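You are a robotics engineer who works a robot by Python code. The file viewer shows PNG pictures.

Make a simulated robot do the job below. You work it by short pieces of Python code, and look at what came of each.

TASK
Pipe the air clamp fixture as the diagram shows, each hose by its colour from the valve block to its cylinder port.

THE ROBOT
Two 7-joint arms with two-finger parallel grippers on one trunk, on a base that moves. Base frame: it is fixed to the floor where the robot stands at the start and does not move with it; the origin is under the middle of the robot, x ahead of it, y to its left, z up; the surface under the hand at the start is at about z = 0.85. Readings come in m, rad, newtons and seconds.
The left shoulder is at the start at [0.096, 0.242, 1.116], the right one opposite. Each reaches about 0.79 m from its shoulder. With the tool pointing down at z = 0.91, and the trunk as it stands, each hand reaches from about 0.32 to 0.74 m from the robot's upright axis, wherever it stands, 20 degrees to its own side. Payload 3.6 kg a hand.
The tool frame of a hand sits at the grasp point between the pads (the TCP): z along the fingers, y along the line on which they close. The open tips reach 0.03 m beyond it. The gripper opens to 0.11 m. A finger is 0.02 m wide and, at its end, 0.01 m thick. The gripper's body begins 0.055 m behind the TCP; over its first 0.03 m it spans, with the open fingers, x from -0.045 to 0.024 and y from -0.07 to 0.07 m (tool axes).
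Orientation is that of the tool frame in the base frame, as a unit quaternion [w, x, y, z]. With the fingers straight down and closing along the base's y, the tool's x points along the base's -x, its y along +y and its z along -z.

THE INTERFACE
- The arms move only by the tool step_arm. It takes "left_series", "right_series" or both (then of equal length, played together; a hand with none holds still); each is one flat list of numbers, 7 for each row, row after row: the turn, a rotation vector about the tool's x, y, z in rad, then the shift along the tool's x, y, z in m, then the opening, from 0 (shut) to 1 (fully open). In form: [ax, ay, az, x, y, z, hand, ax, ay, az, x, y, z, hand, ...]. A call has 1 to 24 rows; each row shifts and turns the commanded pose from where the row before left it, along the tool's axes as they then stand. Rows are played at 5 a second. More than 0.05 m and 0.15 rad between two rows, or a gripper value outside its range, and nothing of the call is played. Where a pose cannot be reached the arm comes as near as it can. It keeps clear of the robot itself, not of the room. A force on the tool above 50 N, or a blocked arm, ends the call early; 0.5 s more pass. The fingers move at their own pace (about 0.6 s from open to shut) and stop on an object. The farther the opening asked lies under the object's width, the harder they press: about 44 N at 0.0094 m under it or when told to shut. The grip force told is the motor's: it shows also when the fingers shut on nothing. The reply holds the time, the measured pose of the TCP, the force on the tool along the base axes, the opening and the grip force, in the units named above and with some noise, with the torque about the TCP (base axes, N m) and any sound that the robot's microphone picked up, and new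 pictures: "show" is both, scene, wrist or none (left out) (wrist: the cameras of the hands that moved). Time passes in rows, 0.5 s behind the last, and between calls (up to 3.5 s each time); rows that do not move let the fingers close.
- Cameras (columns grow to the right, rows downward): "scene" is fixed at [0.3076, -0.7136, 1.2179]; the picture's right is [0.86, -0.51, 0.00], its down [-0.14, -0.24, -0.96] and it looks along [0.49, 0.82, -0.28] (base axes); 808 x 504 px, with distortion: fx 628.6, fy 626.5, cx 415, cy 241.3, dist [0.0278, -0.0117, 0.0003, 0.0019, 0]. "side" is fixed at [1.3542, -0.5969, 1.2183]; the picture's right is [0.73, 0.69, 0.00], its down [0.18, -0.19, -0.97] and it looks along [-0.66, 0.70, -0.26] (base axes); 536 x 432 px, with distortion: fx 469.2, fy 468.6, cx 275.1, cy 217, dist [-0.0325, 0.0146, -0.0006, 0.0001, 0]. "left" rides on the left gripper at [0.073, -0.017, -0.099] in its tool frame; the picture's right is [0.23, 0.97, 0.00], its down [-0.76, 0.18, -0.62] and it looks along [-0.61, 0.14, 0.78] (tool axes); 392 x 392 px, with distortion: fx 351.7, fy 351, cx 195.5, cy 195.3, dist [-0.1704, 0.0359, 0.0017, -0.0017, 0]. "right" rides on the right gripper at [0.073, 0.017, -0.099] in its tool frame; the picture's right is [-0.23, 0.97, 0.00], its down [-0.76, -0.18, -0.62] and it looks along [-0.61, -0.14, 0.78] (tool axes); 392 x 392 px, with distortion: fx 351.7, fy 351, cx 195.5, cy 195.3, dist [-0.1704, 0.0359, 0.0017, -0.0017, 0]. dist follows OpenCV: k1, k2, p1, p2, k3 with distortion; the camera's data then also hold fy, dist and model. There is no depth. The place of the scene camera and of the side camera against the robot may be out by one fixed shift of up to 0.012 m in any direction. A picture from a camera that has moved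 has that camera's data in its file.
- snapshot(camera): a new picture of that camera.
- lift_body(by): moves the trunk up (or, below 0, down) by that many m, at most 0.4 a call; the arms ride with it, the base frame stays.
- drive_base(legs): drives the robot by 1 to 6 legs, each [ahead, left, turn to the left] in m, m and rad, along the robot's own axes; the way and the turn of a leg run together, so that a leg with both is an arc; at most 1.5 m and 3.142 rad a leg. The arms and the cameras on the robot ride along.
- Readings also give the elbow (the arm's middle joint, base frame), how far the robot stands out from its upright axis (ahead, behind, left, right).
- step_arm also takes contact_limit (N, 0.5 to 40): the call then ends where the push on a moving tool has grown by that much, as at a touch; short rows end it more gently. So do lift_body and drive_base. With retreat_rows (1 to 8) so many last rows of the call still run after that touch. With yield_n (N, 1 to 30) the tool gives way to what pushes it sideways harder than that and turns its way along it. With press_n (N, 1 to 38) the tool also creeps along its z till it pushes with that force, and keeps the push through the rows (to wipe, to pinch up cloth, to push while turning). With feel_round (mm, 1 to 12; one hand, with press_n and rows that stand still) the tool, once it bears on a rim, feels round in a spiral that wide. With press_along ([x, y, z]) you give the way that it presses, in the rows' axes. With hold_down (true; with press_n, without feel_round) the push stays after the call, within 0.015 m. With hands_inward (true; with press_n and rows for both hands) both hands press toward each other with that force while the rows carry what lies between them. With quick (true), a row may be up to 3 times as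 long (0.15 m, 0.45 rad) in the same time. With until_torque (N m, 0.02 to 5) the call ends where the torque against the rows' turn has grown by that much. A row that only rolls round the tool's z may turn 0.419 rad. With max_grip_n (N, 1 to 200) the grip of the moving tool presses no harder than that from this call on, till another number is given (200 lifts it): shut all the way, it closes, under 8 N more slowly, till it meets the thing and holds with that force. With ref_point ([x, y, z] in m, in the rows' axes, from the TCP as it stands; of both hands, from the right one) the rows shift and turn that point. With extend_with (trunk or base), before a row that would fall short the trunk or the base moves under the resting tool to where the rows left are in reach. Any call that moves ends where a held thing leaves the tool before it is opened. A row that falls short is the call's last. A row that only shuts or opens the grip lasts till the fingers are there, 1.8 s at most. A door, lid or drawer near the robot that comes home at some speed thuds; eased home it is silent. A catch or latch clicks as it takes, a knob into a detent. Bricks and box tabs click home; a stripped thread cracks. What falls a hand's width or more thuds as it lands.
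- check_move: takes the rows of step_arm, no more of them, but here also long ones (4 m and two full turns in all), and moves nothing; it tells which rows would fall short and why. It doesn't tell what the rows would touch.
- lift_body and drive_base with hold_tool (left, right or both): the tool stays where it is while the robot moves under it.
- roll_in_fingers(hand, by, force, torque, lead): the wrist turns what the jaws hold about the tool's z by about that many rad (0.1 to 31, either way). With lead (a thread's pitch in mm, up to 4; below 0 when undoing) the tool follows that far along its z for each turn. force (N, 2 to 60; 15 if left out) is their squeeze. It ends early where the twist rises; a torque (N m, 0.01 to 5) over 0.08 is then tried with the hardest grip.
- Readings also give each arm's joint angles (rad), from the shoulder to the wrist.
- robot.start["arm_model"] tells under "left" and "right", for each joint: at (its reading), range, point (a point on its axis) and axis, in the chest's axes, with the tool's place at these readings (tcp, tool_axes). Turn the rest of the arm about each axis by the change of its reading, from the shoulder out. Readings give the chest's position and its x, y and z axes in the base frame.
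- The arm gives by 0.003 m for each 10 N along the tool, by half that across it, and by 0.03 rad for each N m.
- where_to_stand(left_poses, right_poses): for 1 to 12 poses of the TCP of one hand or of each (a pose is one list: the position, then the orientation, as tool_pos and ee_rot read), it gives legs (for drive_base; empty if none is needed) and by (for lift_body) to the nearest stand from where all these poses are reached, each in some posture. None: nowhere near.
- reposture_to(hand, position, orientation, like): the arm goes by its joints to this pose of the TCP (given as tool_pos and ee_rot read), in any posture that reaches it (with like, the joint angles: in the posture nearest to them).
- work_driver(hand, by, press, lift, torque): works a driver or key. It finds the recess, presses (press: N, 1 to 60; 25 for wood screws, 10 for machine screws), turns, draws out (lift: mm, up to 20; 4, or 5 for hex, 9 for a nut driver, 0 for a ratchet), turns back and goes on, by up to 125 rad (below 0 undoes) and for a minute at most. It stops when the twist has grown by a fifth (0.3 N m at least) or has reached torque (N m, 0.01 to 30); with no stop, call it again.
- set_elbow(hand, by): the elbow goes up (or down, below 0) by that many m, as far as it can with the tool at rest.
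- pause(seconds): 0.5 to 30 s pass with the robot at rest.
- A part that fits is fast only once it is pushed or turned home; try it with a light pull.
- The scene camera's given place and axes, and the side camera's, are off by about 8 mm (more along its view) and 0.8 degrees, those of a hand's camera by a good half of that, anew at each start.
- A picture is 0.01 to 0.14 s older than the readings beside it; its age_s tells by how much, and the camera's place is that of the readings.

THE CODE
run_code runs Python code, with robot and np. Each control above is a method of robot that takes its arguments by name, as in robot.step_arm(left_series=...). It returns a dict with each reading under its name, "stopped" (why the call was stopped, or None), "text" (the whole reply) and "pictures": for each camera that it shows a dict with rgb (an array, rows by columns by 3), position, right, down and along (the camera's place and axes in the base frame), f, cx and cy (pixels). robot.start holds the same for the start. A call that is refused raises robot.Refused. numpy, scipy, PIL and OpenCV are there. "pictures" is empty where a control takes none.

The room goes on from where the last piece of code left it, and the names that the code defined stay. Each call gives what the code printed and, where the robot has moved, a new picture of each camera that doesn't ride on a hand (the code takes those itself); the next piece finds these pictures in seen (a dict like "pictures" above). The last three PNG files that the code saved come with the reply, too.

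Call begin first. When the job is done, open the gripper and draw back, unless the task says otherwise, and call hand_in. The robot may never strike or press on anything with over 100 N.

Request:
begin()

```text
The code runs in /workdir/runs/start0.
clock: 0.0
left_tool_pos: [0.4488, 0.275, 1.1333]
left_ee_rot: [0.0, -0.001, 1.0, 0.0]
left_contact_force: [-0.5, 0.8, 0.5]
left_torque: [0.0, -0.04, 0.0]
left_gripper_width: 0.1097
left_gripper_force: 0.1
left_joint angles: [2.58, 0.93, -1.909, 1.843, 2.861, -2.182, 1.648]
left_elbow: [0.2469, 0.4751, 1.2557]
right_tool_pos: [0.444, -0.1236, 1.157]
right_ee_rot: [-0.001, 0.0, 1.0, 0.0]
right_contact_force: [-1.2, 0.2, 0.2]
right_torque: [0.0, -0.02, 0.02]
right_gripper_width: 0.11
right_gripper_force: 0.1
right_joint angles: [2.433, 0.545, -1.649, 1.73, -1.73, 2.155, -2.677]
right_elbow: [0.3215, -0.3798, 1.2855]
trunk travel left (down, up): [-0.233, 0.53]
robot x, y, heading: [0.0065, -0.0003, -0.001]
stands out: [0.502, 0.282, 0.549, 0.442]
chest position: [0.0778, -0.0, 1.1209]
chest axes: [[0.9768, 0.0, -0.2142], [0.0, 1.0, -0.0001], [0.2142, 0.0001, 0.9768]]
at 0 s; pictures: scene, side
```

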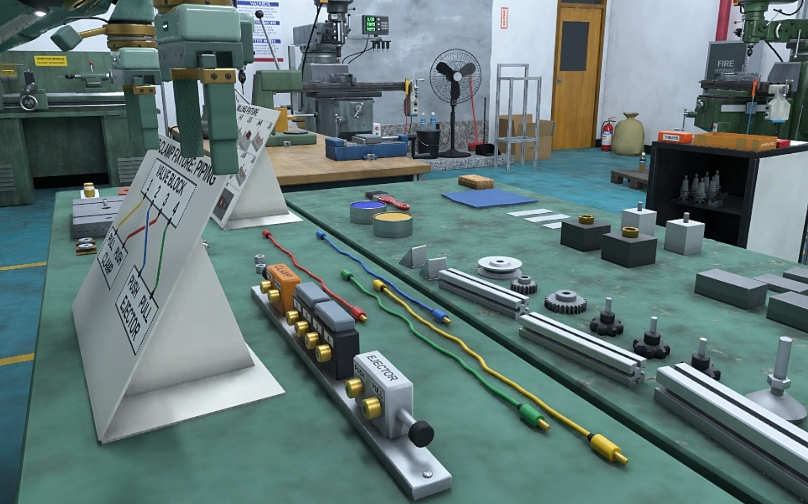

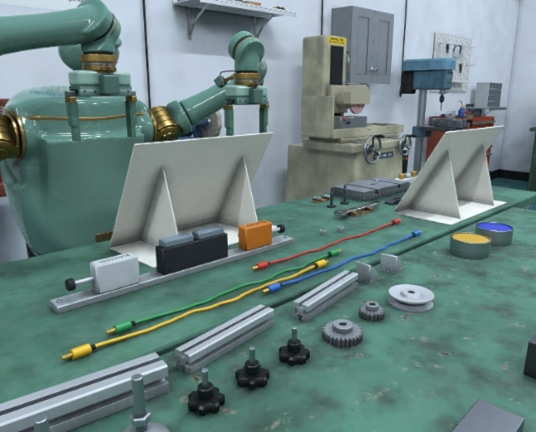

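```python
import cv2, os
from PIL import Image
print(robot.start.keys())
print({k:(v if k not in('pictures',) else list(v.keys())) for k,v in robot.start.items() if k not in ('text',)})
def save(name,rgb,scale=1,crop=None):
    im=Image.fromarray(np.asarray(rgb).astype(np.uint8))
    if crop: im=im.crop(crop)
    if scale!=1: im=im.resize((int(im.width*scale),int(im.height*scale)),Image.LANCZOS)
    im.save(name)
r=robot.snapshot(camera='left'); print(r['text']); L=r['pictures']['left']
print({k:v for k,v in L.items() if k!='rgb'})
r=robot.snapshot(camera='right'); R=r['pictures']['right']
save('l.png',L['rgb'],2); save('r.png',R['rgb'],2)
S=robot.start['pictures']['scene']
save('s.png',S['rgb'],3,(60,120,480,500))
```

```text
dict_keys(['stopped', 'text', 'clock', 'left_tool_pos', 'left_ee_rot', 'left_contact_force', 'left_torque', 'left_gripper_width', 'left_gripper_force', 'left_joint angles', 'left_elbow', 'right_tool_pos', 'right_ee_rot', 'right_contact_force', 'right_torque', 'right_gripper_width', 'right_gripper_force', 'right_joint angles', 'right_elbow', 'trunk travel left (down, up)', 'robot x, y, heading', 'stands out', 'chest position', 'chest axes', 'pictures', 'arm_model'])
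{'stopped': None, 'clock': 0.0, 'left_tool_pos': [0.4488, 0.275, 1.1333], 'left_ee_rot': [0.0, -0.001, 1.0, 0.0], 'left_contact_force': [-0.5, 0.8, 0.5], 'left_torque': [0.0, -0.04, 0.0], 'left_gripper_width': 0.1097, 'left_gripper_force': 0.1, 'left_joint angles': [2.58, 0.93, -1.909, 1.843, 2.861, -2.182, 1.648], 'left_elbow': [0.2469, 0.4751, 1.2557], 'right_tool_pos': [0.444, -0.1236, 1.157], 'right_ee_rot': [-0.001, 0.0, 1.0, 0.0], 'right_contact_force': [-1.2, 0.2, 0.2], 'right_torque': [0.0, -0.02, 0.02], 'right_gripper_width': 0.11, 'right_gripper_force': 0.1, 'right_joint angles': [2.433, 0.545, -1.649, 1.73, -1.73, 2.155, -2.677], 'right_elbow': [0.3215, -0.3798, 1.2855], 'trunk travel left (down, up)': [-0.233, 0.53], 'robot x, y, heading': [0.0065, -0.0003, -0.001], 'stands out': [0.502, 0.282, 0.549, 0.442], 'chest position': [0.0778, -0.0, 1.1209], 'chest axes': [[0.9768, 0.0, -0.2142], [0.0, 1.0, -0.0001], [0.2142, 0.0001, 0.9768]], 'pictures': ['scene', 'right', 'left', 'side'], 'arm_model': {'left': {'at': [2.58029, 0.93044, -1.90956, 1.84359, 2.8599, -2.18096, 1.64777], 'range': [[-1.15192, 2.96706], [-0.40143, 2.56563], [-2.56563, 2.56563], [0.03491, 2.51327], [-2.86234, 2.86234], [-2.86234, 2.86234], [-3.00197, 3.00197]], 'point': [[0.0193, 0.1736, 0.0002], [0.0193, 0.2416, 0.0002], [0.049, 0.3167, 0.0475], [0.1384, 0.4754, 0.1716], [0.2054, 0.4236, 0.218], [0.3176, 0.275, 0.2788], [0.3295, 0.275, 0.2251]], 'axis': [[0.0, -1.0, -0.0001], [-0.8469, -0.0001, 0.5318], [-0.3177, -0.8019, -0.506], [0.657, 0.1986, -0.7273], [-0.5728, 0.7587, -0.3102], [-0.951, 0.0649, 0.3025], [-0.2154, 0.0001, 0.9765]], 'slides': [False, False, False, False, False, False, False], 'tcp': [0.3585, 0.275, 0.0932], 'tool_axes': [[-0.9765, -0.0019, -0.2154], [-0.0018, 1.0, -0.0005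], [0.2154, -0.0001, -0.9765]]}, 'right': {'at': [2.43351, 0.54384, -1.64969, 1.72962, -1.7298, 2.15513, -2.67803], 'range': [[-1.15192, 2.96706], [-0.40143, 2.56563], [-2.56563, 2.56563], [0.03491, 2.51327], [-2.86234, 2.86234], [-2.86234, 2.86234], [-3.00197, 3.00197]], 'point': [[0.0193, -0.1738, 0.0001], [0.0193, -0.2418, 0.0001], [0.0714, -0.2902, 0.061], [0.2043, -0.3784, 0.213], [0.25, -0.3042, 0.2548], [0.3092, -0.1232, 0.3006], [0.321, -0.1232, 0.2469]], 'axis': [[0.0, -1.0, -0.0001], [0.76, 0.0001, -0.6499], [0.5562, -0.5174, 0.6503], [-0.7311, 0.0674, 0.6789], [0.3022, 0.9241, 0.2337], [-0.2715, 0.7745, -0.5713], [0.2139, 0.0002, -0.9769]], 'slides': [False, False, False, False, False, False, False], 'tcp': [0.3499, -0.1231, 0.115], 'tool_axes': [[-0.9769, -0.0003, -0.2139], [-0.0003, 1.0, 0.0001], [0.2139, 0.0002, -0.9769]]}}}
taken
{'position': array([0.3761, 0.2568, 1.232 ]), 'right': array([-2.289e-01,  9.734e-01, -4.000e-04]), 'down': array([0.7603, 0.179 , 0.6244]), 'along': array([ 0.6079,  0.1426, -0.7811]), 'f': 351.7, 'cx': 195.5, 'cy': 195.3, 'fy': 351.0, 'dist': array([-0.1704,  0.0359,  0.0017, -0.0017,  0.    ]), 'model': 'radial', 'age_s': 0.031}
at 0 s; pictures: l.png, r.png, s.png
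```

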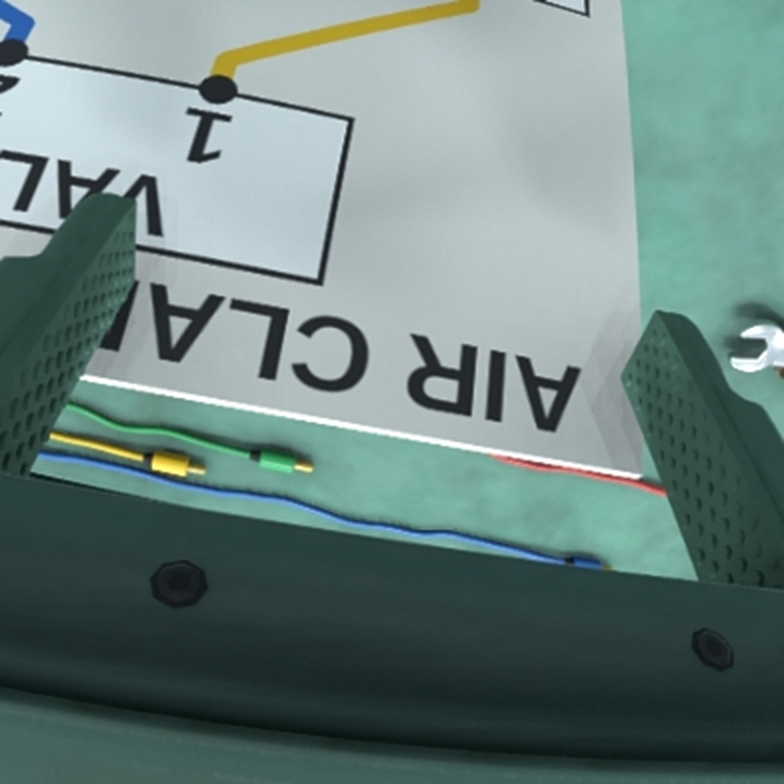

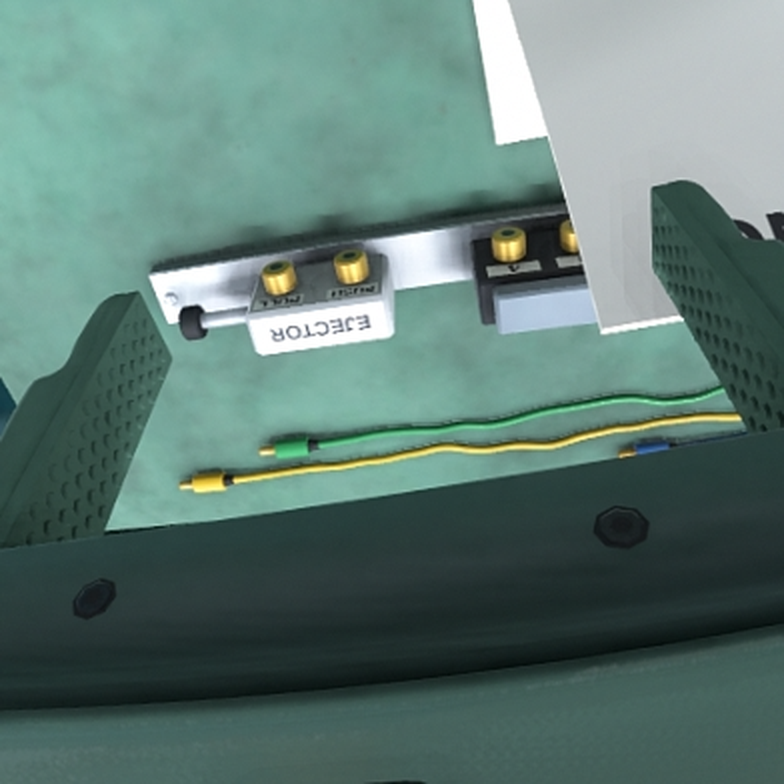

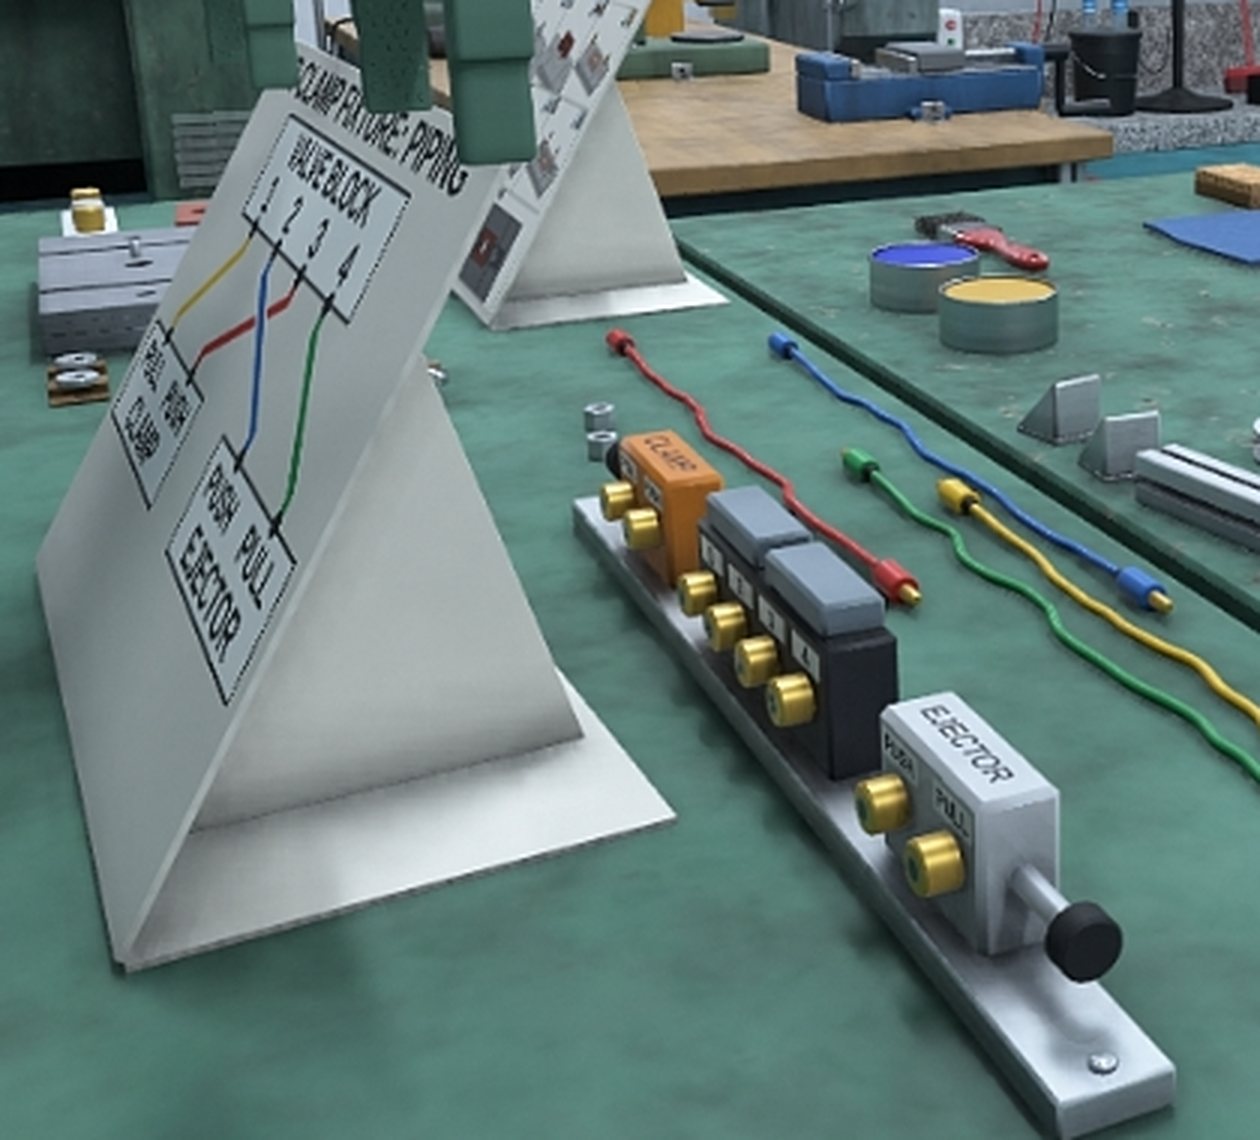

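```python
from scipy.spatial.transform import Rotation as Rot
np.set_printoptions(precision=4,suppress=True,linewidth=150)
def KD(c):
    return np.array([[c['f'],0,c['cx']],[0,c.get('fy',c['f']),c['cy']],[0,0,1.]]), np.array(c.get('dist',np.zeros(5)),float)
def ray(c,u,v):
    K,D=KD(c)
    p=cv2.undistortPointsIter(np.array([[[u,v]]],float),K,D,None,None,(3,50,1e-9))[0,0]
    d=p[0]*np.array(c['right'])+p[1]*np.array(c['down'])+np.array(c['along'])
    return np.array(c['position'],float),d/np.linalg.norm(d)
def onz(c,u,v,z):
    o,d=ray(c,u,v); return o+d*(z-o[2])/d[2]
def proj(c,P):
    K,D=KD(c); P=np.atleast_2d(P)-np.array(c['position'])
    Q=np.stack([P@np.array(c['right']),P@np.array(c['down']),P@np.array(c['along'])],1)
    return cv2.projectPoints(Q,np.zeros(3),np.zeros(3),K,D)[0][:,0]
def tri(*obs):
    A=np.zeros((3,3));b=np.zeros(3);rs=[]
    for c,u,v in obs:
        o,d=ray(c,u,v);M=np.eye(3)-np.outer(d,d);A+=M;b+=M@o;rs.append((o,M))
    p=np.linalg.solve(A,b)
    return p,np.array([np.linalg.norm(M@(p-o)) for o,M in rs])
S=robot.start['pictures']['scene'];D=robot.start['pictures']['side']
print({k:v for k,v in S.items() if k!='rgb'})
print('yellow tip',tri((S,626,461),(D,63,357),(R,90,243)))
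print('green tip',tri((S,548,427),(D,107,332),(R,130,226)))
print('red tip',tri((S,365,319),(D,253,269)))
print('red tip2',tri((S,263,231),(D,402,219)))
print('blue tip',tri((S,448,321),(D,263,291)))
print('blue tip2',tri((S,317,233),(D,423,232)))
print('knob',tri((S,421,433),(D,70,284),(R,96,161)))
print('screw',tri((S,427,474),(D,59,303),(R,86,149)))
print('eject pull',tri((S,366,409),(R,139,135)))
print('eject push',tri((S,349,388),(R,175,129)))
print('port4',tri((S,319,354),(R,254,118)))
for n,(u,v) in dict(boardFR=(102,444),boardBR=(285,392),boardFL=(72,305),railNear=(414,500),railFar=(251,297)).items(): print(n,onz(S,u,v,0.85))
print('board top R',tri((S,226,177),(D,133,143),(R,301,167)))
print('board top L',tri((S,147,151),(D,272,133),(L,321,238)))
save('d.png',D['rgb'],3,(30,110,450,400))
save('s2.png',S['rgb'],6,(80,140,240,370))
```

```text
{'position': array([ 0.3076, -0.7136,  1.2179]), 'right': array([ 0.8578, -0.5141,  0.    ]), 'down': array([-0.1418, -0.2367, -0.9612]), 'along': array([ 0.4941,  0.8245, -0.2759]), 'f': 628.6, 'cx': 415.0, 'cy': 241.3, 'fy': 626.5, 'dist': array([ 0.0278, -0.0117,  0.0003,  0.0019,  0.    ]), 'model': 'radial', 'age_s': 0.064}
yellow tip (array([ 0.7382, -0.3749,  0.8575]), array([0.0016, 0.0029, 0.0035]))
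green tip (array([ 0.7151, -0.2956,  0.8574]), array([0.0013, 0.0031, 0.0036]))
red tip (array([0.6809, 0.0508, 0.8568]), array([0.0001, 0.0001]))
red tip2 (array([0.7144, 0.6286, 0.8555]), array([0.0039, 0.0039]))
blue tip (array([ 0.7792, -0.0187,  0.8579]), array([0.0004, 0.0004]))
blue tip2 (array([0.8152, 0.5597, 0.852 ]), array([0.0031, 0.0031]))
knob (array([ 0.57  , -0.2846,  0.8921]), array([0.0009, 0.0044, 0.0046]))
screw (array([ 0.5651, -0.3047,  0.8621]), array([0.0006, 0.005 , 0.0047]))
eject pull (array([ 0.5499, -0.2168,  0.8881]), array([0.001, 0.001]))
eject push (array([ 0.5518, -0.1731,  0.8894]), array([0.0006, 0.0006]))
port4 (array([ 0.5573, -0.081 ,  0.8887]), array([0.0016, 0.0016]))
boardFR [ 0.3225 -0.0825  0.85  ]
boardBR [ 0.513 -0.079  0.85 ]
boardFL [0.3211 0.3515 0.85  ]
railNear [ 0.5457 -0.3143  0.85  ]
railFar [0.5702 0.2412 0.85  ]
board top R (array([ 0.4677, -0.0815,  1.114 ]), array([0.0081, 0.0052, 0.0068]))
board top L (array([0.4646, 0.34  , 1.1043]), array([0.0237, 0.0086, 0.018 ]))
at 0 s; pictures: d.png, s2.png
```

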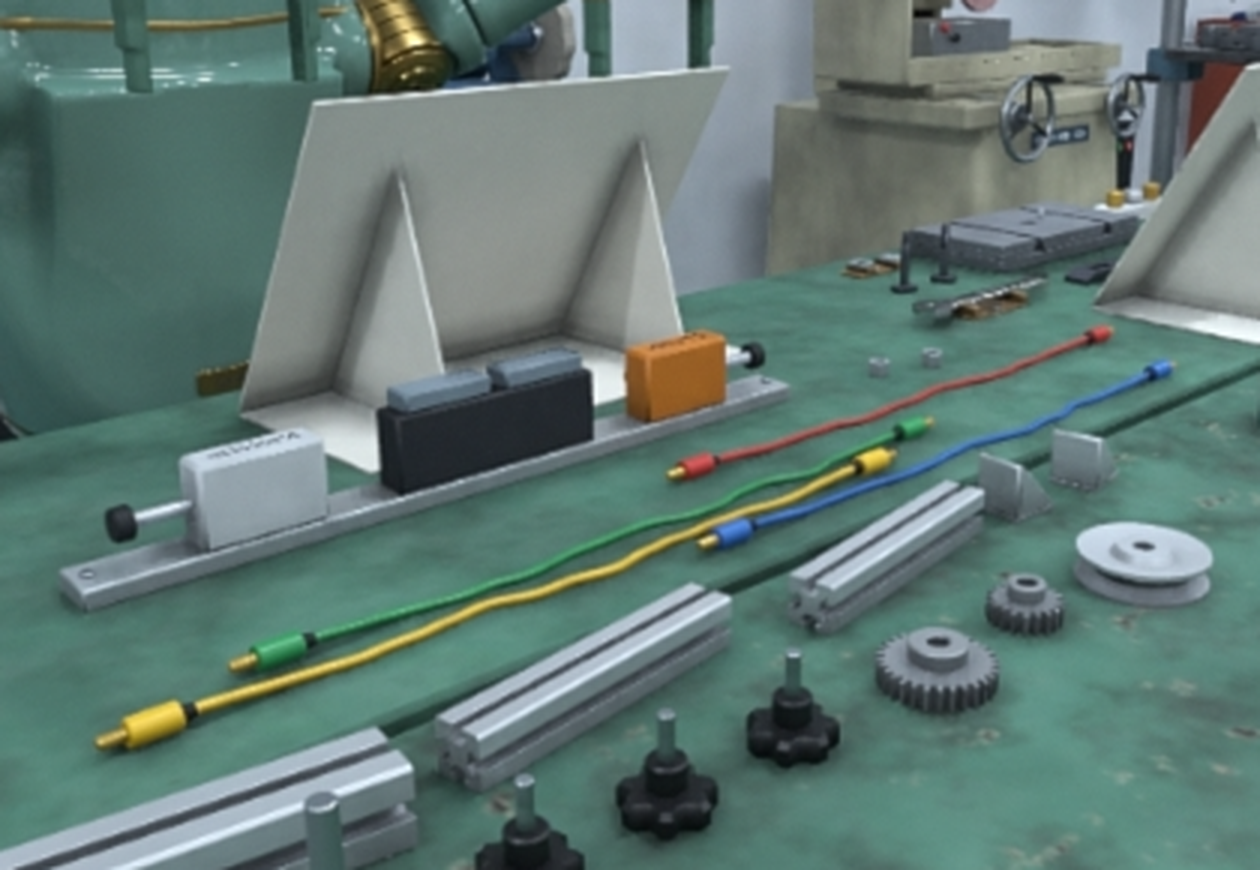

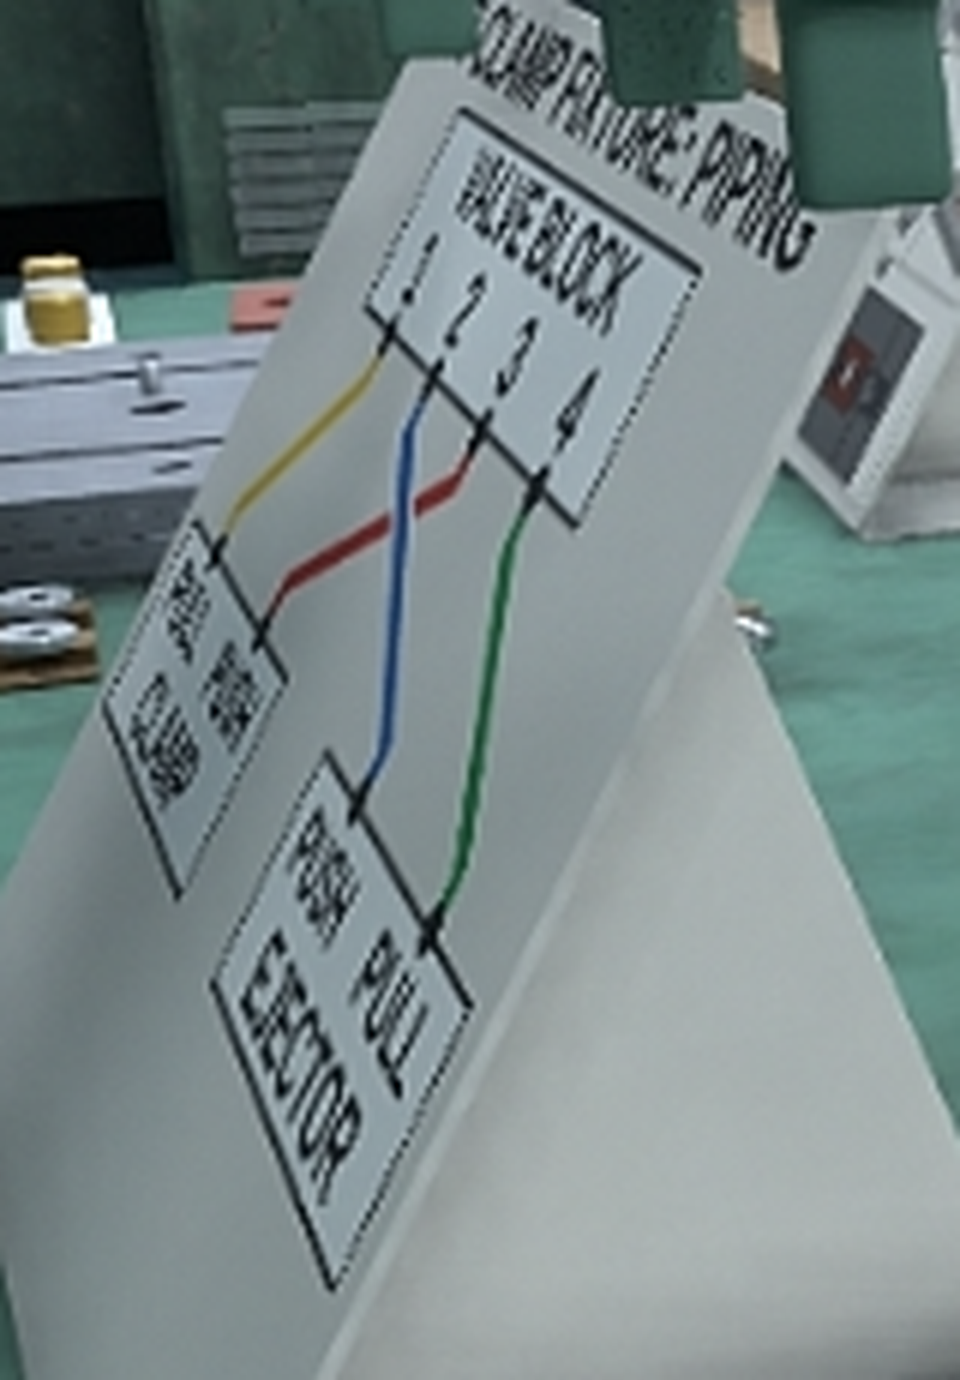

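```python
import time
st=dict(robot.start)
def upd(r):
    for k,v in r.items():
        if k not in('pictures',): st[k]=v
    return r
def q2R(q): return Rot.from_quat([q[1],q[2],q[3],q[0]]).as_matrix()
def R2q(R):
    q=Rot.from_matrix(R).as_quat(); return [float(q[3]),float(q[0]),float(q[1]),float(q[2])]
def pose(h): return np.array(st[h+'_tool_pos'],float),q2R(st[h+'_ee_rot'])
R0=np.diag([-1.,1,-1])
def Rz(a): return Rot.from_euler('z',a,degrees=True).as_matrix()
def Ry(a): return Rot.from_euler('y',a,degrees=True).as_matrix()
def Rx(a): return Rot.from_euler('x',a,degrees=True).as_matrix()
def ori(yaw=0,lean=0,roll=0): # lean>0: wrist toward +x (at yaw 0)
    return Rz(yaw)@Ry(lean)@Rx(roll)@R0
grip={'left':1.0,'right':1.0}
def mkrows(p0,Ra,p1,Rb,g,v=0.03,w=0.1,n=None):
    rv=Rot.from_matrix(Ra.T@Rb).as_rotvec(); d=p1-p0
    if n is None: n=max(1,int(np.ceil(max(np.linalg.norm(d)/v,np.linalg.norm(rv)/w))))
    rows=[];Rc=Ra.copy()
    for i in range(n):
        rows.append(list(rv/n)+list(Rc.T@d/n)+[g]); Rc=Rc@Rot.from_rotvec(rv/n).as_matrix()
    return rows
def flat(rows): return [float(x) for r in rows for x in r]
def brief(h):
    p,R=pose(h)
    print(h,'p',p,'z',R[:,2].round(3),'x',R[:,0].round(3),'F',st[h+'_contact_force'],'w',st[h+'_gripper_width'],'gf',st[h+'_gripper_force'],'elb',st[h+'_elbow'],'q',st[h+'_joint angles'],'stop',st['stopped'])
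def play(h,rows,**kw):
    for i in range(0,len(rows),24):
        r=upd(robot.step_arm(**{h+'_series':flat(rows[i:i+24])},**kw))
        if r['stopped']: print('STOPPED',r['stopped']); break
    return r
def go(h,p=None,R=None,g=None,v=0.03,w=0.1,quiet=False,**kw):
    p0,Ra=pose(h)
    if g is not None: grip[h]=g
    p=p0 if p is None else np.array(p,float); R=Ra if R is None else R
    r=play(h,mkrows(p0,Ra,p,R,grip[h],v,w),**kw)
    if not quiet: brief(h)
    return r
def chk(h,*poses):
    p0,Ra=pose(h);rows=[]
    for p,R in poses:
        rows+=mkrows(p0,Ra,np.array(p,float),R,grip[h],0.1,0.4); p0,Ra=np.array(p,float),R
    r=robot.check_move(**{h+'_series':flat(rows)}); print(r['text'])
shots={}
def snap(cam,name=None,scale=2.5,sv=True):
    c=robot.snapshot(camera=cam)['pictures'][cam]
    if cam in('left','right'): c['tp'],c['tR']=pose(cam)
    c['cam']=cam
    if name:
        shots[name]=c
        if sv: save(name+'.png',c['rgb'],scale)
    return c
r=upd(robot.lift_body(by=0.15)); print(r['text'])
```

```text
clock: 2.4
left_tool_pos: [0.4492, 0.2755, 1.283]
left_ee_rot: [0.001, -0.001, 1.0, -0.002]
left_contact_force: [-0.7, -0.1, 0.2]
left_torque: [0.01, 0.0, 0.02]
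left_gripper_width: 0.1097
left_gripper_force: 0.1
left_joint angles: [2.438, 0.822, -2.011, 1.66, 2.801, -2.086, 1.463]
left_elbow: [0.2226, 0.4533, 1.4213]
right_tool_pos: [0.4454, -0.1221, 1.3073]
right_ee_rot: [0.001, 0.0, 1.0, 0.0]
right_contact_force: [0.2, 1.0, 0.5]
right_torque: [-0.02, 0.0, -0.04]
right_gripper_width: 0.11
right_gripper_force: 0.0
right_joint angles: [2.33, 0.469, -1.787, 1.548, -1.689, 2.087, -2.803]
right_elbow: [0.2803, -0.357, 1.4466]
trunk travel left (down, up): [-0.383, 0.38]
robot x, y, heading: [0.0065, -0.0003, -0.001]
stands out: [0.5, 0.282, 0.528, 0.428]
chest position: [0.0318, 0.0003, 1.2684]
chest axes: [[0.9964, 0.0, -0.0843], [0.0, 1.0, -0.0001], [0.0843, 0.0001, 0.9964]]
at 2 s; pictures: scene, side
```

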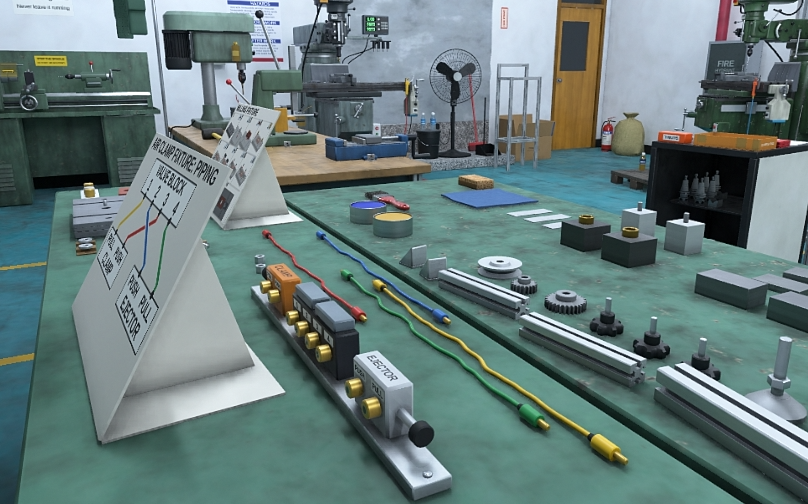

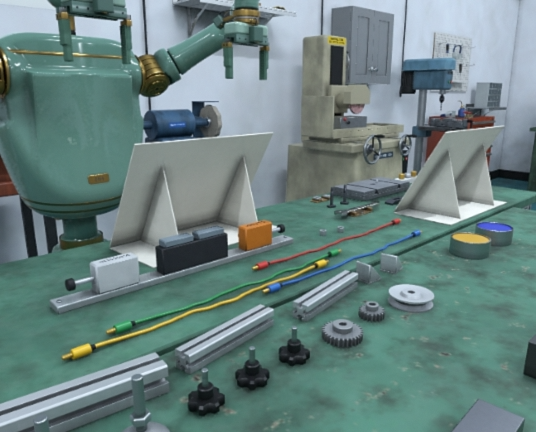

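```python
go('left',[0.42,0.18,1.26],ori(-10,15))
snap('left','diag',2.5)
go('right',[0.52,-0.17,1.2],ori(10,10))
snap('right','r1',2.5)
```

```text
left p [0.443  0.2537 1.2784] z [-0.048  0.009 -0.999] x [-0.998  0.034  0.048] F [0.5, -0.3, -0.6] w 0.1097 gf 0.1 elb [0.2314, 0.438, 1.4274] q [2.403, 0.771, -1.979, 1.656, 2.854, -2.119, 1.499] stop None
right p [ 0.4877 -0.1526  1.2448] z [-0.08  -0.001 -0.997] x [-0.994 -0.072  0.08 ] F [-0.6, 1.0, 1.0] w 0.11 gf 0.0 elb [0.3026, -0.3635, 1.409] q [2.183, 0.482, -1.85, 1.433, -1.738, 2.054, -3.005] stop None
at 5 s; pictures: scene, side, diag.png, r1.png
```

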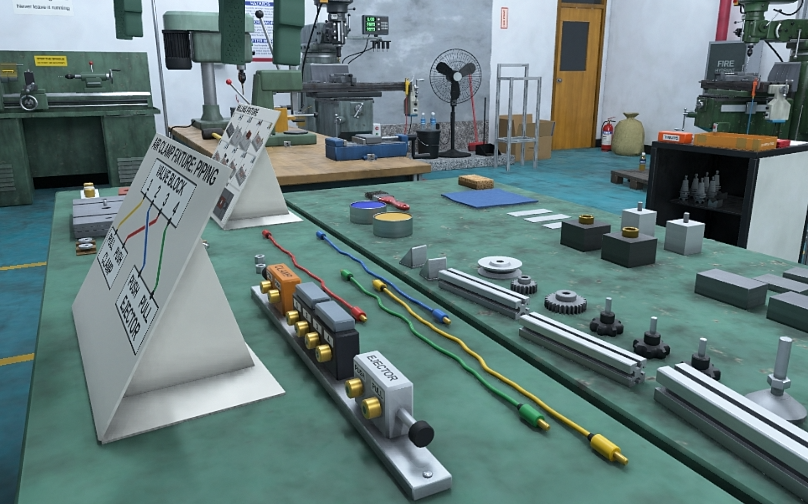

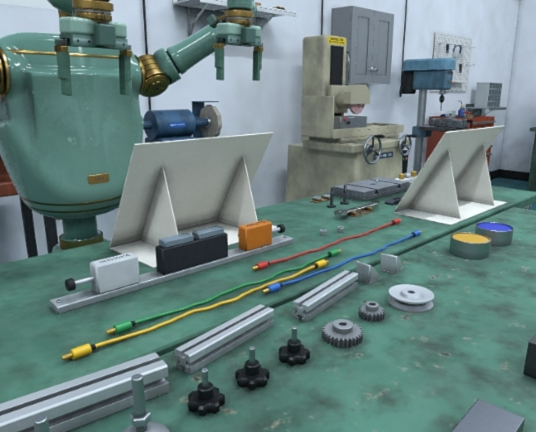

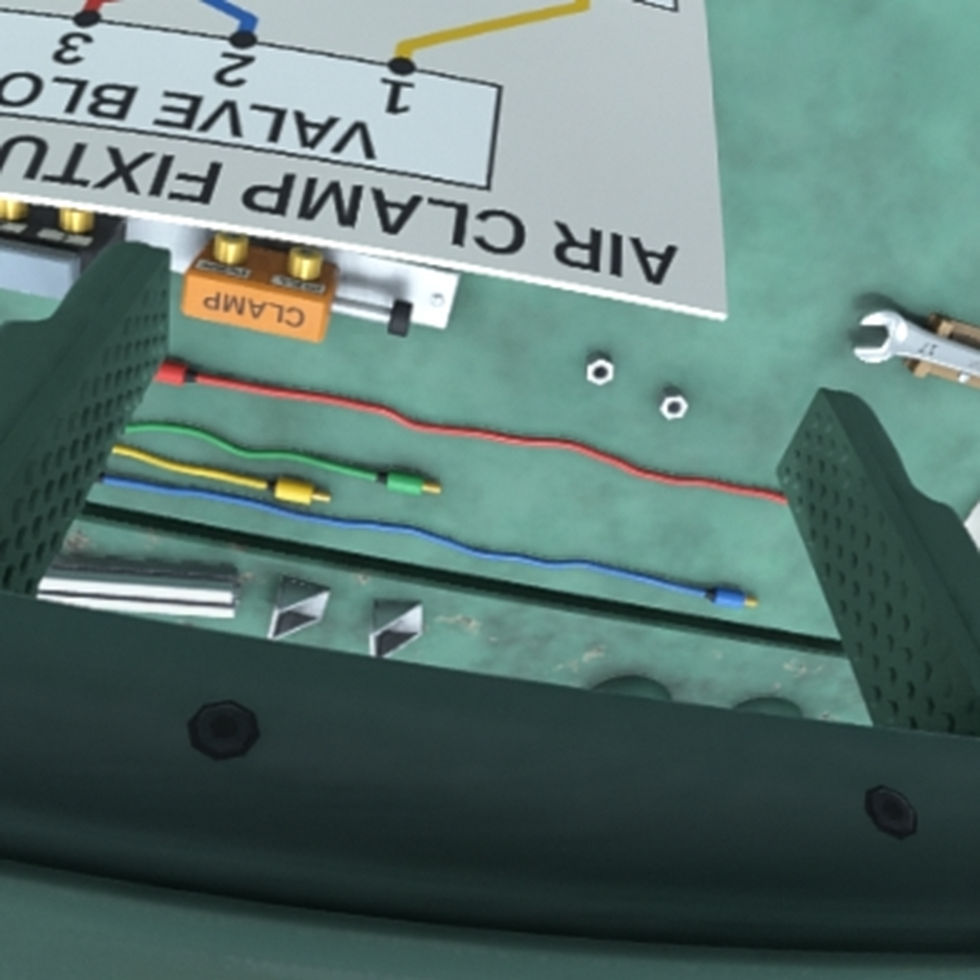

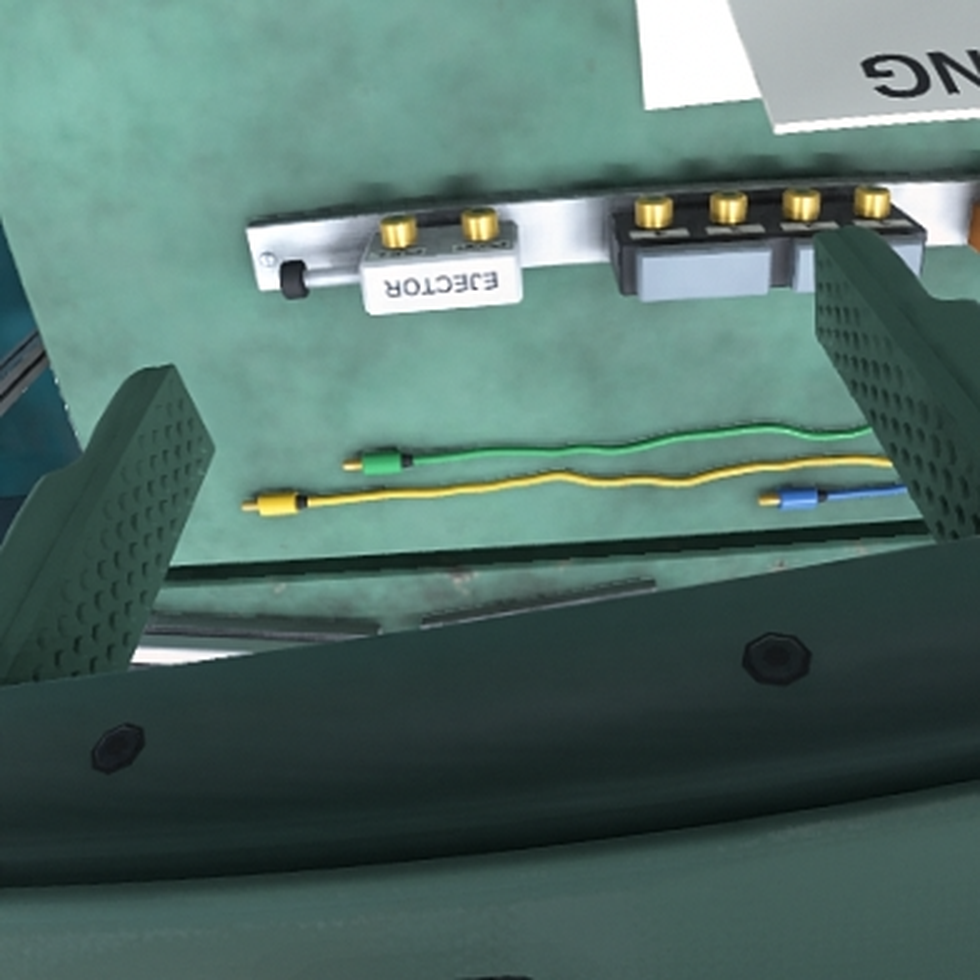

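```python
print(st['text'])
AM=robot.start['arm_model']
def chest():
    return np.array(st['chest position'],float),np.array(st['chest axes'],float).T
def rodr(a,t):
    K=np.array([[0,-a[2],a[1]],[a[2],0,-a[0]],[-a[1],a[0],0]]); return np.eye(3)+np.sin(t)*K+(1-np.cos(t))*K@K
MD={h:dict(at=np.array(AM[h]['at']),pt=np.array(AM[h]['point']),ax=np.array([np.array(a)/np.linalg.norm(a) for a in AM[h]['axis']]),tcp=np.array(AM[h]['tcp']),tR=np.array(AM[h]['tool_axes']).T,rng=np.array(AM[h]['range'])) for h in AM}
def fk(h,q,ch=None):
    m=MD[h]; cp,cR=ch or chest()
    Rr=cR.copy(); t=cp.copy(); P=[];A=[]
    for i in range(7):
        P.append(Rr@m['pt'][i]+t);A.append(Rr@m['ax'][i])
        Ri=rodr(m['ax'][i],q[i]-m['at'][i]); t=t+Rr@(m['pt'][i]-Ri@m['pt'][i]); Rr=Rr@Ri
    return Rr@m['tcp']+t,Rr@m['tR'],np.array(P),np.array(A)
for h in('left','right'):
    p,R,P,A=fk(h,st[h+'_joint angles']); print(p,pose(h)[0]); print(R,'\n',pose(h)[1]); print(P); print(A, st[h+'_elbow'])
    print([round(float(np.degrees(np.arccos(A[i]@A[i+1]))),1) for i in range(6)])
chk('right',([0.52,-0.17,1.2],ori(10,10)))
```

```text
clock: 5.4
left_tool_pos: [0.4429, 0.2539, 1.2788]
left_ee_rot: [-0.023, 0.018, 1.0, 0.003]
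left_contact_force: [-0.1, 0.0, -0.1]
left_torque: [-0.08, -0.02, -0.01]
left_gripper_width: 0.1097
left_gripper_force: 0.1
left_joint angles: [2.405, 0.77, -1.979, 1.655, 2.855, -2.121, 1.499]
left_elbow: [0.2314, 0.438, 1.4274]
right_tool_pos: [0.4877, -0.1526, 1.2448]
right_ee_rot: [-0.04, -0.036, 0.999, 0.001]
right_contact_force: [-0.6, 1.0, 1.0]
right_torque: [-0.05, -0.04, -0.01]
right_gripper_width: 0.11
right_gripper_force: 0.0
right_joint angles: [2.183, 0.482, -1.85, 1.433, -1.738, 2.054, -3.005]
right_elbow: [0.3026, -0.3635, 1.409]
right hand out of reach, approached as far as the arm can: row 4 (row 4: joint 7 at its end (1 is at the shoulder); short by 0.029 m and 0.087 rad)
right joints allow a turn about the tool's z of: [6.283, 0.0]
trunk travel left (down, up): [-0.383, 0.38]
robot x, y, heading: [0.0065, -0.0003, -0.001]
stands out: [0.557, 0.282, 0.516, 0.435]
chest position: [0.0298, -0.0004, 1.2704]
chest axes: [[0.9965, -0.0001, -0.0831], [0.0001, 1.0, -0.0005], [0.0831, 0.0005, 0.9965]]
[0.4416 0.2535 1.2809] [0.4429 0.2539 1.2788]
[[-0.9982  0.0364 -0.0457]
 [ 0.036   0.9993  0.0079]
 [ 0.046   0.0062 -0.9989]] 
 [[-0.9983  0.0361 -0.0459]
 [ 0.0358  0.9993  0.0068]
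 [ 0.0461  0.0052 -0.9989]]
[[0.0491 0.1732 1.2689]
 [0.0491 0.2412 1.2689]
 [0.0981 0.3064 1.3147]
 [0.2343 0.4393 1.426 ]
 [0.3149 0.392  1.4502]
 [0.4503 0.252  1.4708]
 [0.4478 0.2524 1.4158]]
[[-0.0001 -1.      0.0004]
 [-0.6828  0.0003  0.7306]
 [-0.5245 -0.6964 -0.4898]
 [ 0.4247  0.2846 -0.8594]
 [-0.6911  0.7151 -0.1047]
 [-0.8415 -0.0351  0.539 ]
 [ 0.0457 -0.0079  0.9989]] [0.2314, 0.438, 1.4274]
[90.0, 90.0, 90.0, 90.0, 60.0, 60.0]
[ 0.4876 -0.1542  1.246 ] [ 0.4877 -0.1526  1.2448]
[[-0.9942 -0.0725 -0.0791]
 [-0.0728  0.9974 -0.0006]
 [ 0.0789  0.0051 -0.9969]] 
 [[-0.9942 -0.0718 -0.0799]
 [-0.0719  0.9974 -0.0009]
 [ 0.0798  0.0049 -0.9968]]
[[ 0.049  -0.1742  1.269 ]
 [ 0.049  -0.2422  1.269 ]
 [ 0.1206 -0.2855  1.3109]
 [ 0.3028 -0.362   1.4084]
 [ 0.3803 -0.3069  1.4259]
 [ 0.5025 -0.1541  1.4354]
 [ 0.4982 -0.1542  1.3806]]
[[-0.0001 -1.      0.0004]
 [ 0.5052 -0.0003 -0.863 ]
 [ 0.7647 -0.4633  0.4478]
 [-0.3753  0.2446  0.894 ]
 [ 0.6239  0.78    0.0485]
 [-0.219   0.8467 -0.4849]
 [-0.0791 -0.0006 -0.9968]] [0.3026, -0.3635, 1.409]
[90.0, 90.0, 90.0, 90.0, 60.0, 60.0]
right hand would fall short: row 1 (row 1: joint 7 at its end (1 is at the shoulder); short by 0.054 m and 0.14 rad; another posture of the arm reaches the last pose; with extend_with the robot looks for a place from which the rows are in reach)
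at 5 s; pictures: scene, side
```

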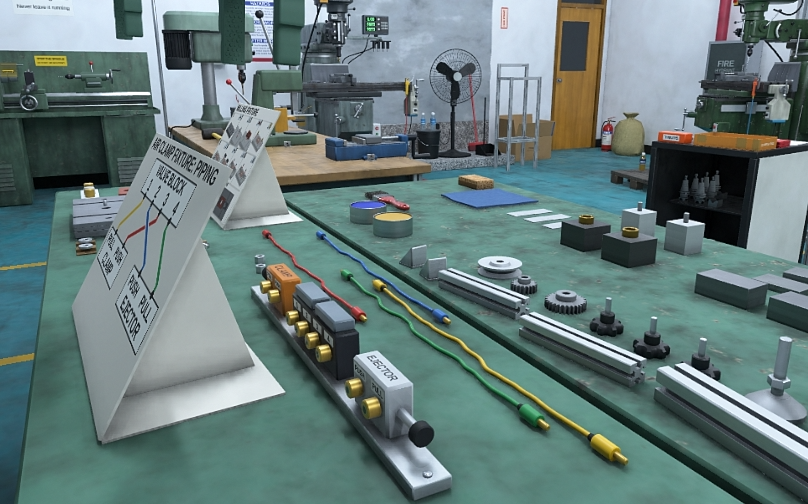

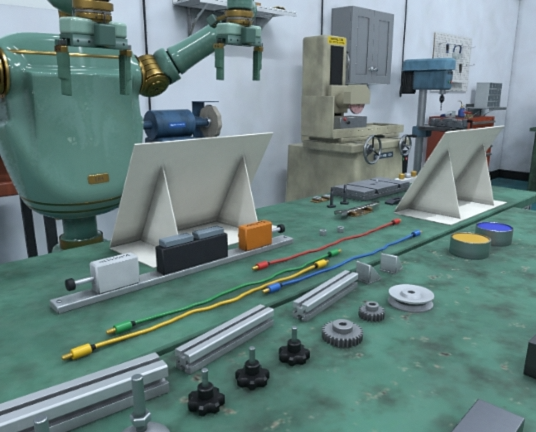

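```python
def jac(p,P,A): return np.vstack([np.cross(A,p-P).T,A.T])
def ik(h,p,R,q0,ch=None,it=60,center=0.0):
    q=np.array(q0,float); rng=MD[h]['rng']; mid=rng.mean(1); half=(rng[:,1]-rng[:,0])/2
    for k in range(it):
        pp,RR,P,A=fk(h,q,ch)
        e=np.r_[p-pp,0.3*Rot.from_matrix(R@RR.T).as_rotvec()]
        J=jac(pp,P,A); J[3:]*=0.3
        Ji=J.T@np.linalg.inv(J@J.T+1e-4*np.eye(6))
        dq=Ji@e
        if center and k<it-8: dq+=(np.eye(7)-Ji@J)@(-center*((q-mid)/half)**5)
        elif np.linalg.norm(e)<2e-4: break
        m=np.abs(dq).max()
        if m>0.4: dq*=0.4/m
        q=np.clip(q+dq,rng[:,0],rng[:,1])
    pp,RR,P,A=fk(h,q,ch)
    return q,np.linalg.norm(np.r_[p-pp,0.3*Rot.from_matrix(R@RR.T).as_rotvec()]),P
def margin(h,q): rng=MD[h]['rng']; return float(np.minimum(q-rng[:,0],rng[:,1]-q).min())
def allik(h,p,R,ch=None,n=30,seed=0):
    rs=np.random.RandomState(seed); rng=MD[h]['rng']; out=[]
    for i in range(n):
        q,e,P=ik(h,np.array(p,float),R,rs.uniform(rng[:,0],rng[:,1]),ch)
        if e<1e-3: out.append((q,P))
    return out
ch=chest(); ch2=(ch[0]+[0.1,0,0],ch[1])
for h,y in(('right',-0.05),('left',0.1)):
  for yaw in (0,):
    print(h,yaw)
    o=allik(h,[0.535,y,0.91],ori(yaw,20),ch2,60)
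    o=[x for x in o if x[1][3][2]>1.15]
    for q,P in sorted(o,key=lambda x:(np.sign(x[0][5]),x[0][2])): print(q.round(2),P[3].round(3),round(margin(h,q),2))
S=seen['scene'];D=seen['side']
print('table edge',onz(S,18,490,.85),onz(S,55,196,.85),onz(D,0,264,.85),onz(D,330,195,.85))
print('gusset',onz(S,254,366,.853),onz(S,124,397,.853))
```

```text
right 0
[ 1.58  0.13 -2.1   1.24  2.43 -1.45  1.37] [ 0.46  -0.259  1.231] 0.43
[ 1.56  0.15 -2.05  1.24  2.4  -1.48  1.4 ] [ 0.459 -0.263  1.225] 0.46
[ 1.72  0.03 -2.37  1.24 -1.18  1.26 -2.65] [ 0.462 -0.231  1.268] 0.2
[ 1.56  0.15 -2.06  1.24 -1.59  1.48 -2.6 ] [ 0.459 -0.262  1.227] 0.4
left 0
[ 1.61  0.27 -2.13  1.35  2.4  -1.42  1.32] [0.456 0.3   1.24 ] 0.44
[ 1.41  0.35 -1.79  1.35  2.23 -1.7   1.5 ] [0.442 0.32  1.189] 0.64
[ 1.72  0.18 -2.34  1.35 -1.29  1.26 -2.66] [0.46  0.277 1.27 ] 0.23
[ 1.6   0.27 -2.12  1.35 -1.57  1.43 -2.63] [0.455 0.301 1.238] 0.37
table edge [ 0.2518 -0.1206  0.85  ] [0.3348 1.3059 0.85  ] [ 0.2357 -0.3062  0.85  ] [0.3316 0.7896 0.85  ]
gusset [ 0.5003 -0.0031  0.853 ] [ 0.3527 -0.0008  0.853 ]
at 5 s; pictures: none, as the robot has not moved
```

```python
def play(h,rows,**kw):
    for i in range(0,len(rows),24):
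        r=upd(robot.step_arm(**{h+'_series':flat(rows[i:i+24])},**kw))
        ex=[l for l in r['text'].split('\n') if l.split(':')[0] not in st and 'allow a turn' not in l]
        if ex: print('MSG',ex)
        if r['stopped']: print('STOPPED',r['stopped']); break
    return r
go('right',[0.48,-0.25,1.15],ori(-10,0))
go('right',[0.49,-0.24,1.02],ori(-5,0))
snap('right','r2',2.5)
go('left',[0.56,0.2,1.2],ori(10,25))
snap('left','l2',2.5)
```

```text
right p [ 0.4808 -0.2515  1.1464] z [ 0.002 -0.    -1.   ] x [-0.986  0.169 -0.002] F [0.4, -0.1, 0.0] w 0.11 gf 0.1 elb [0.2695, -0.4515, 1.3491] q [2.049, 0.815, -1.894, 1.723, -1.883, 1.817, -2.686] stop None
right p [ 0.4885 -0.2377  1.0198] z [ 0.002 -0.002 -1.   ] x [-0.996  0.09  -0.002] F [-0.4, -0.1, 0.4] w 0.11 gf 0.0 elb [0.2934, -0.4366, 1.2912] q [1.773, 0.766, -1.923, 1.693, -1.972, 1.541, -2.597] stop None
left p [0.4459 0.255  1.2792] z [-0.052  0.005 -0.999] x [-0.998  0.028  0.052] F [0.4, -0.1, -0.2] w 0.1097 gf 0.0 elb [0.2328, 0.4375, 1.4263] q [2.433, 0.759, -2.025, 1.644, 2.862, -2.093, 1.468] stop None
at 9 s; pictures: scene, side, r2.png, l2.png
```

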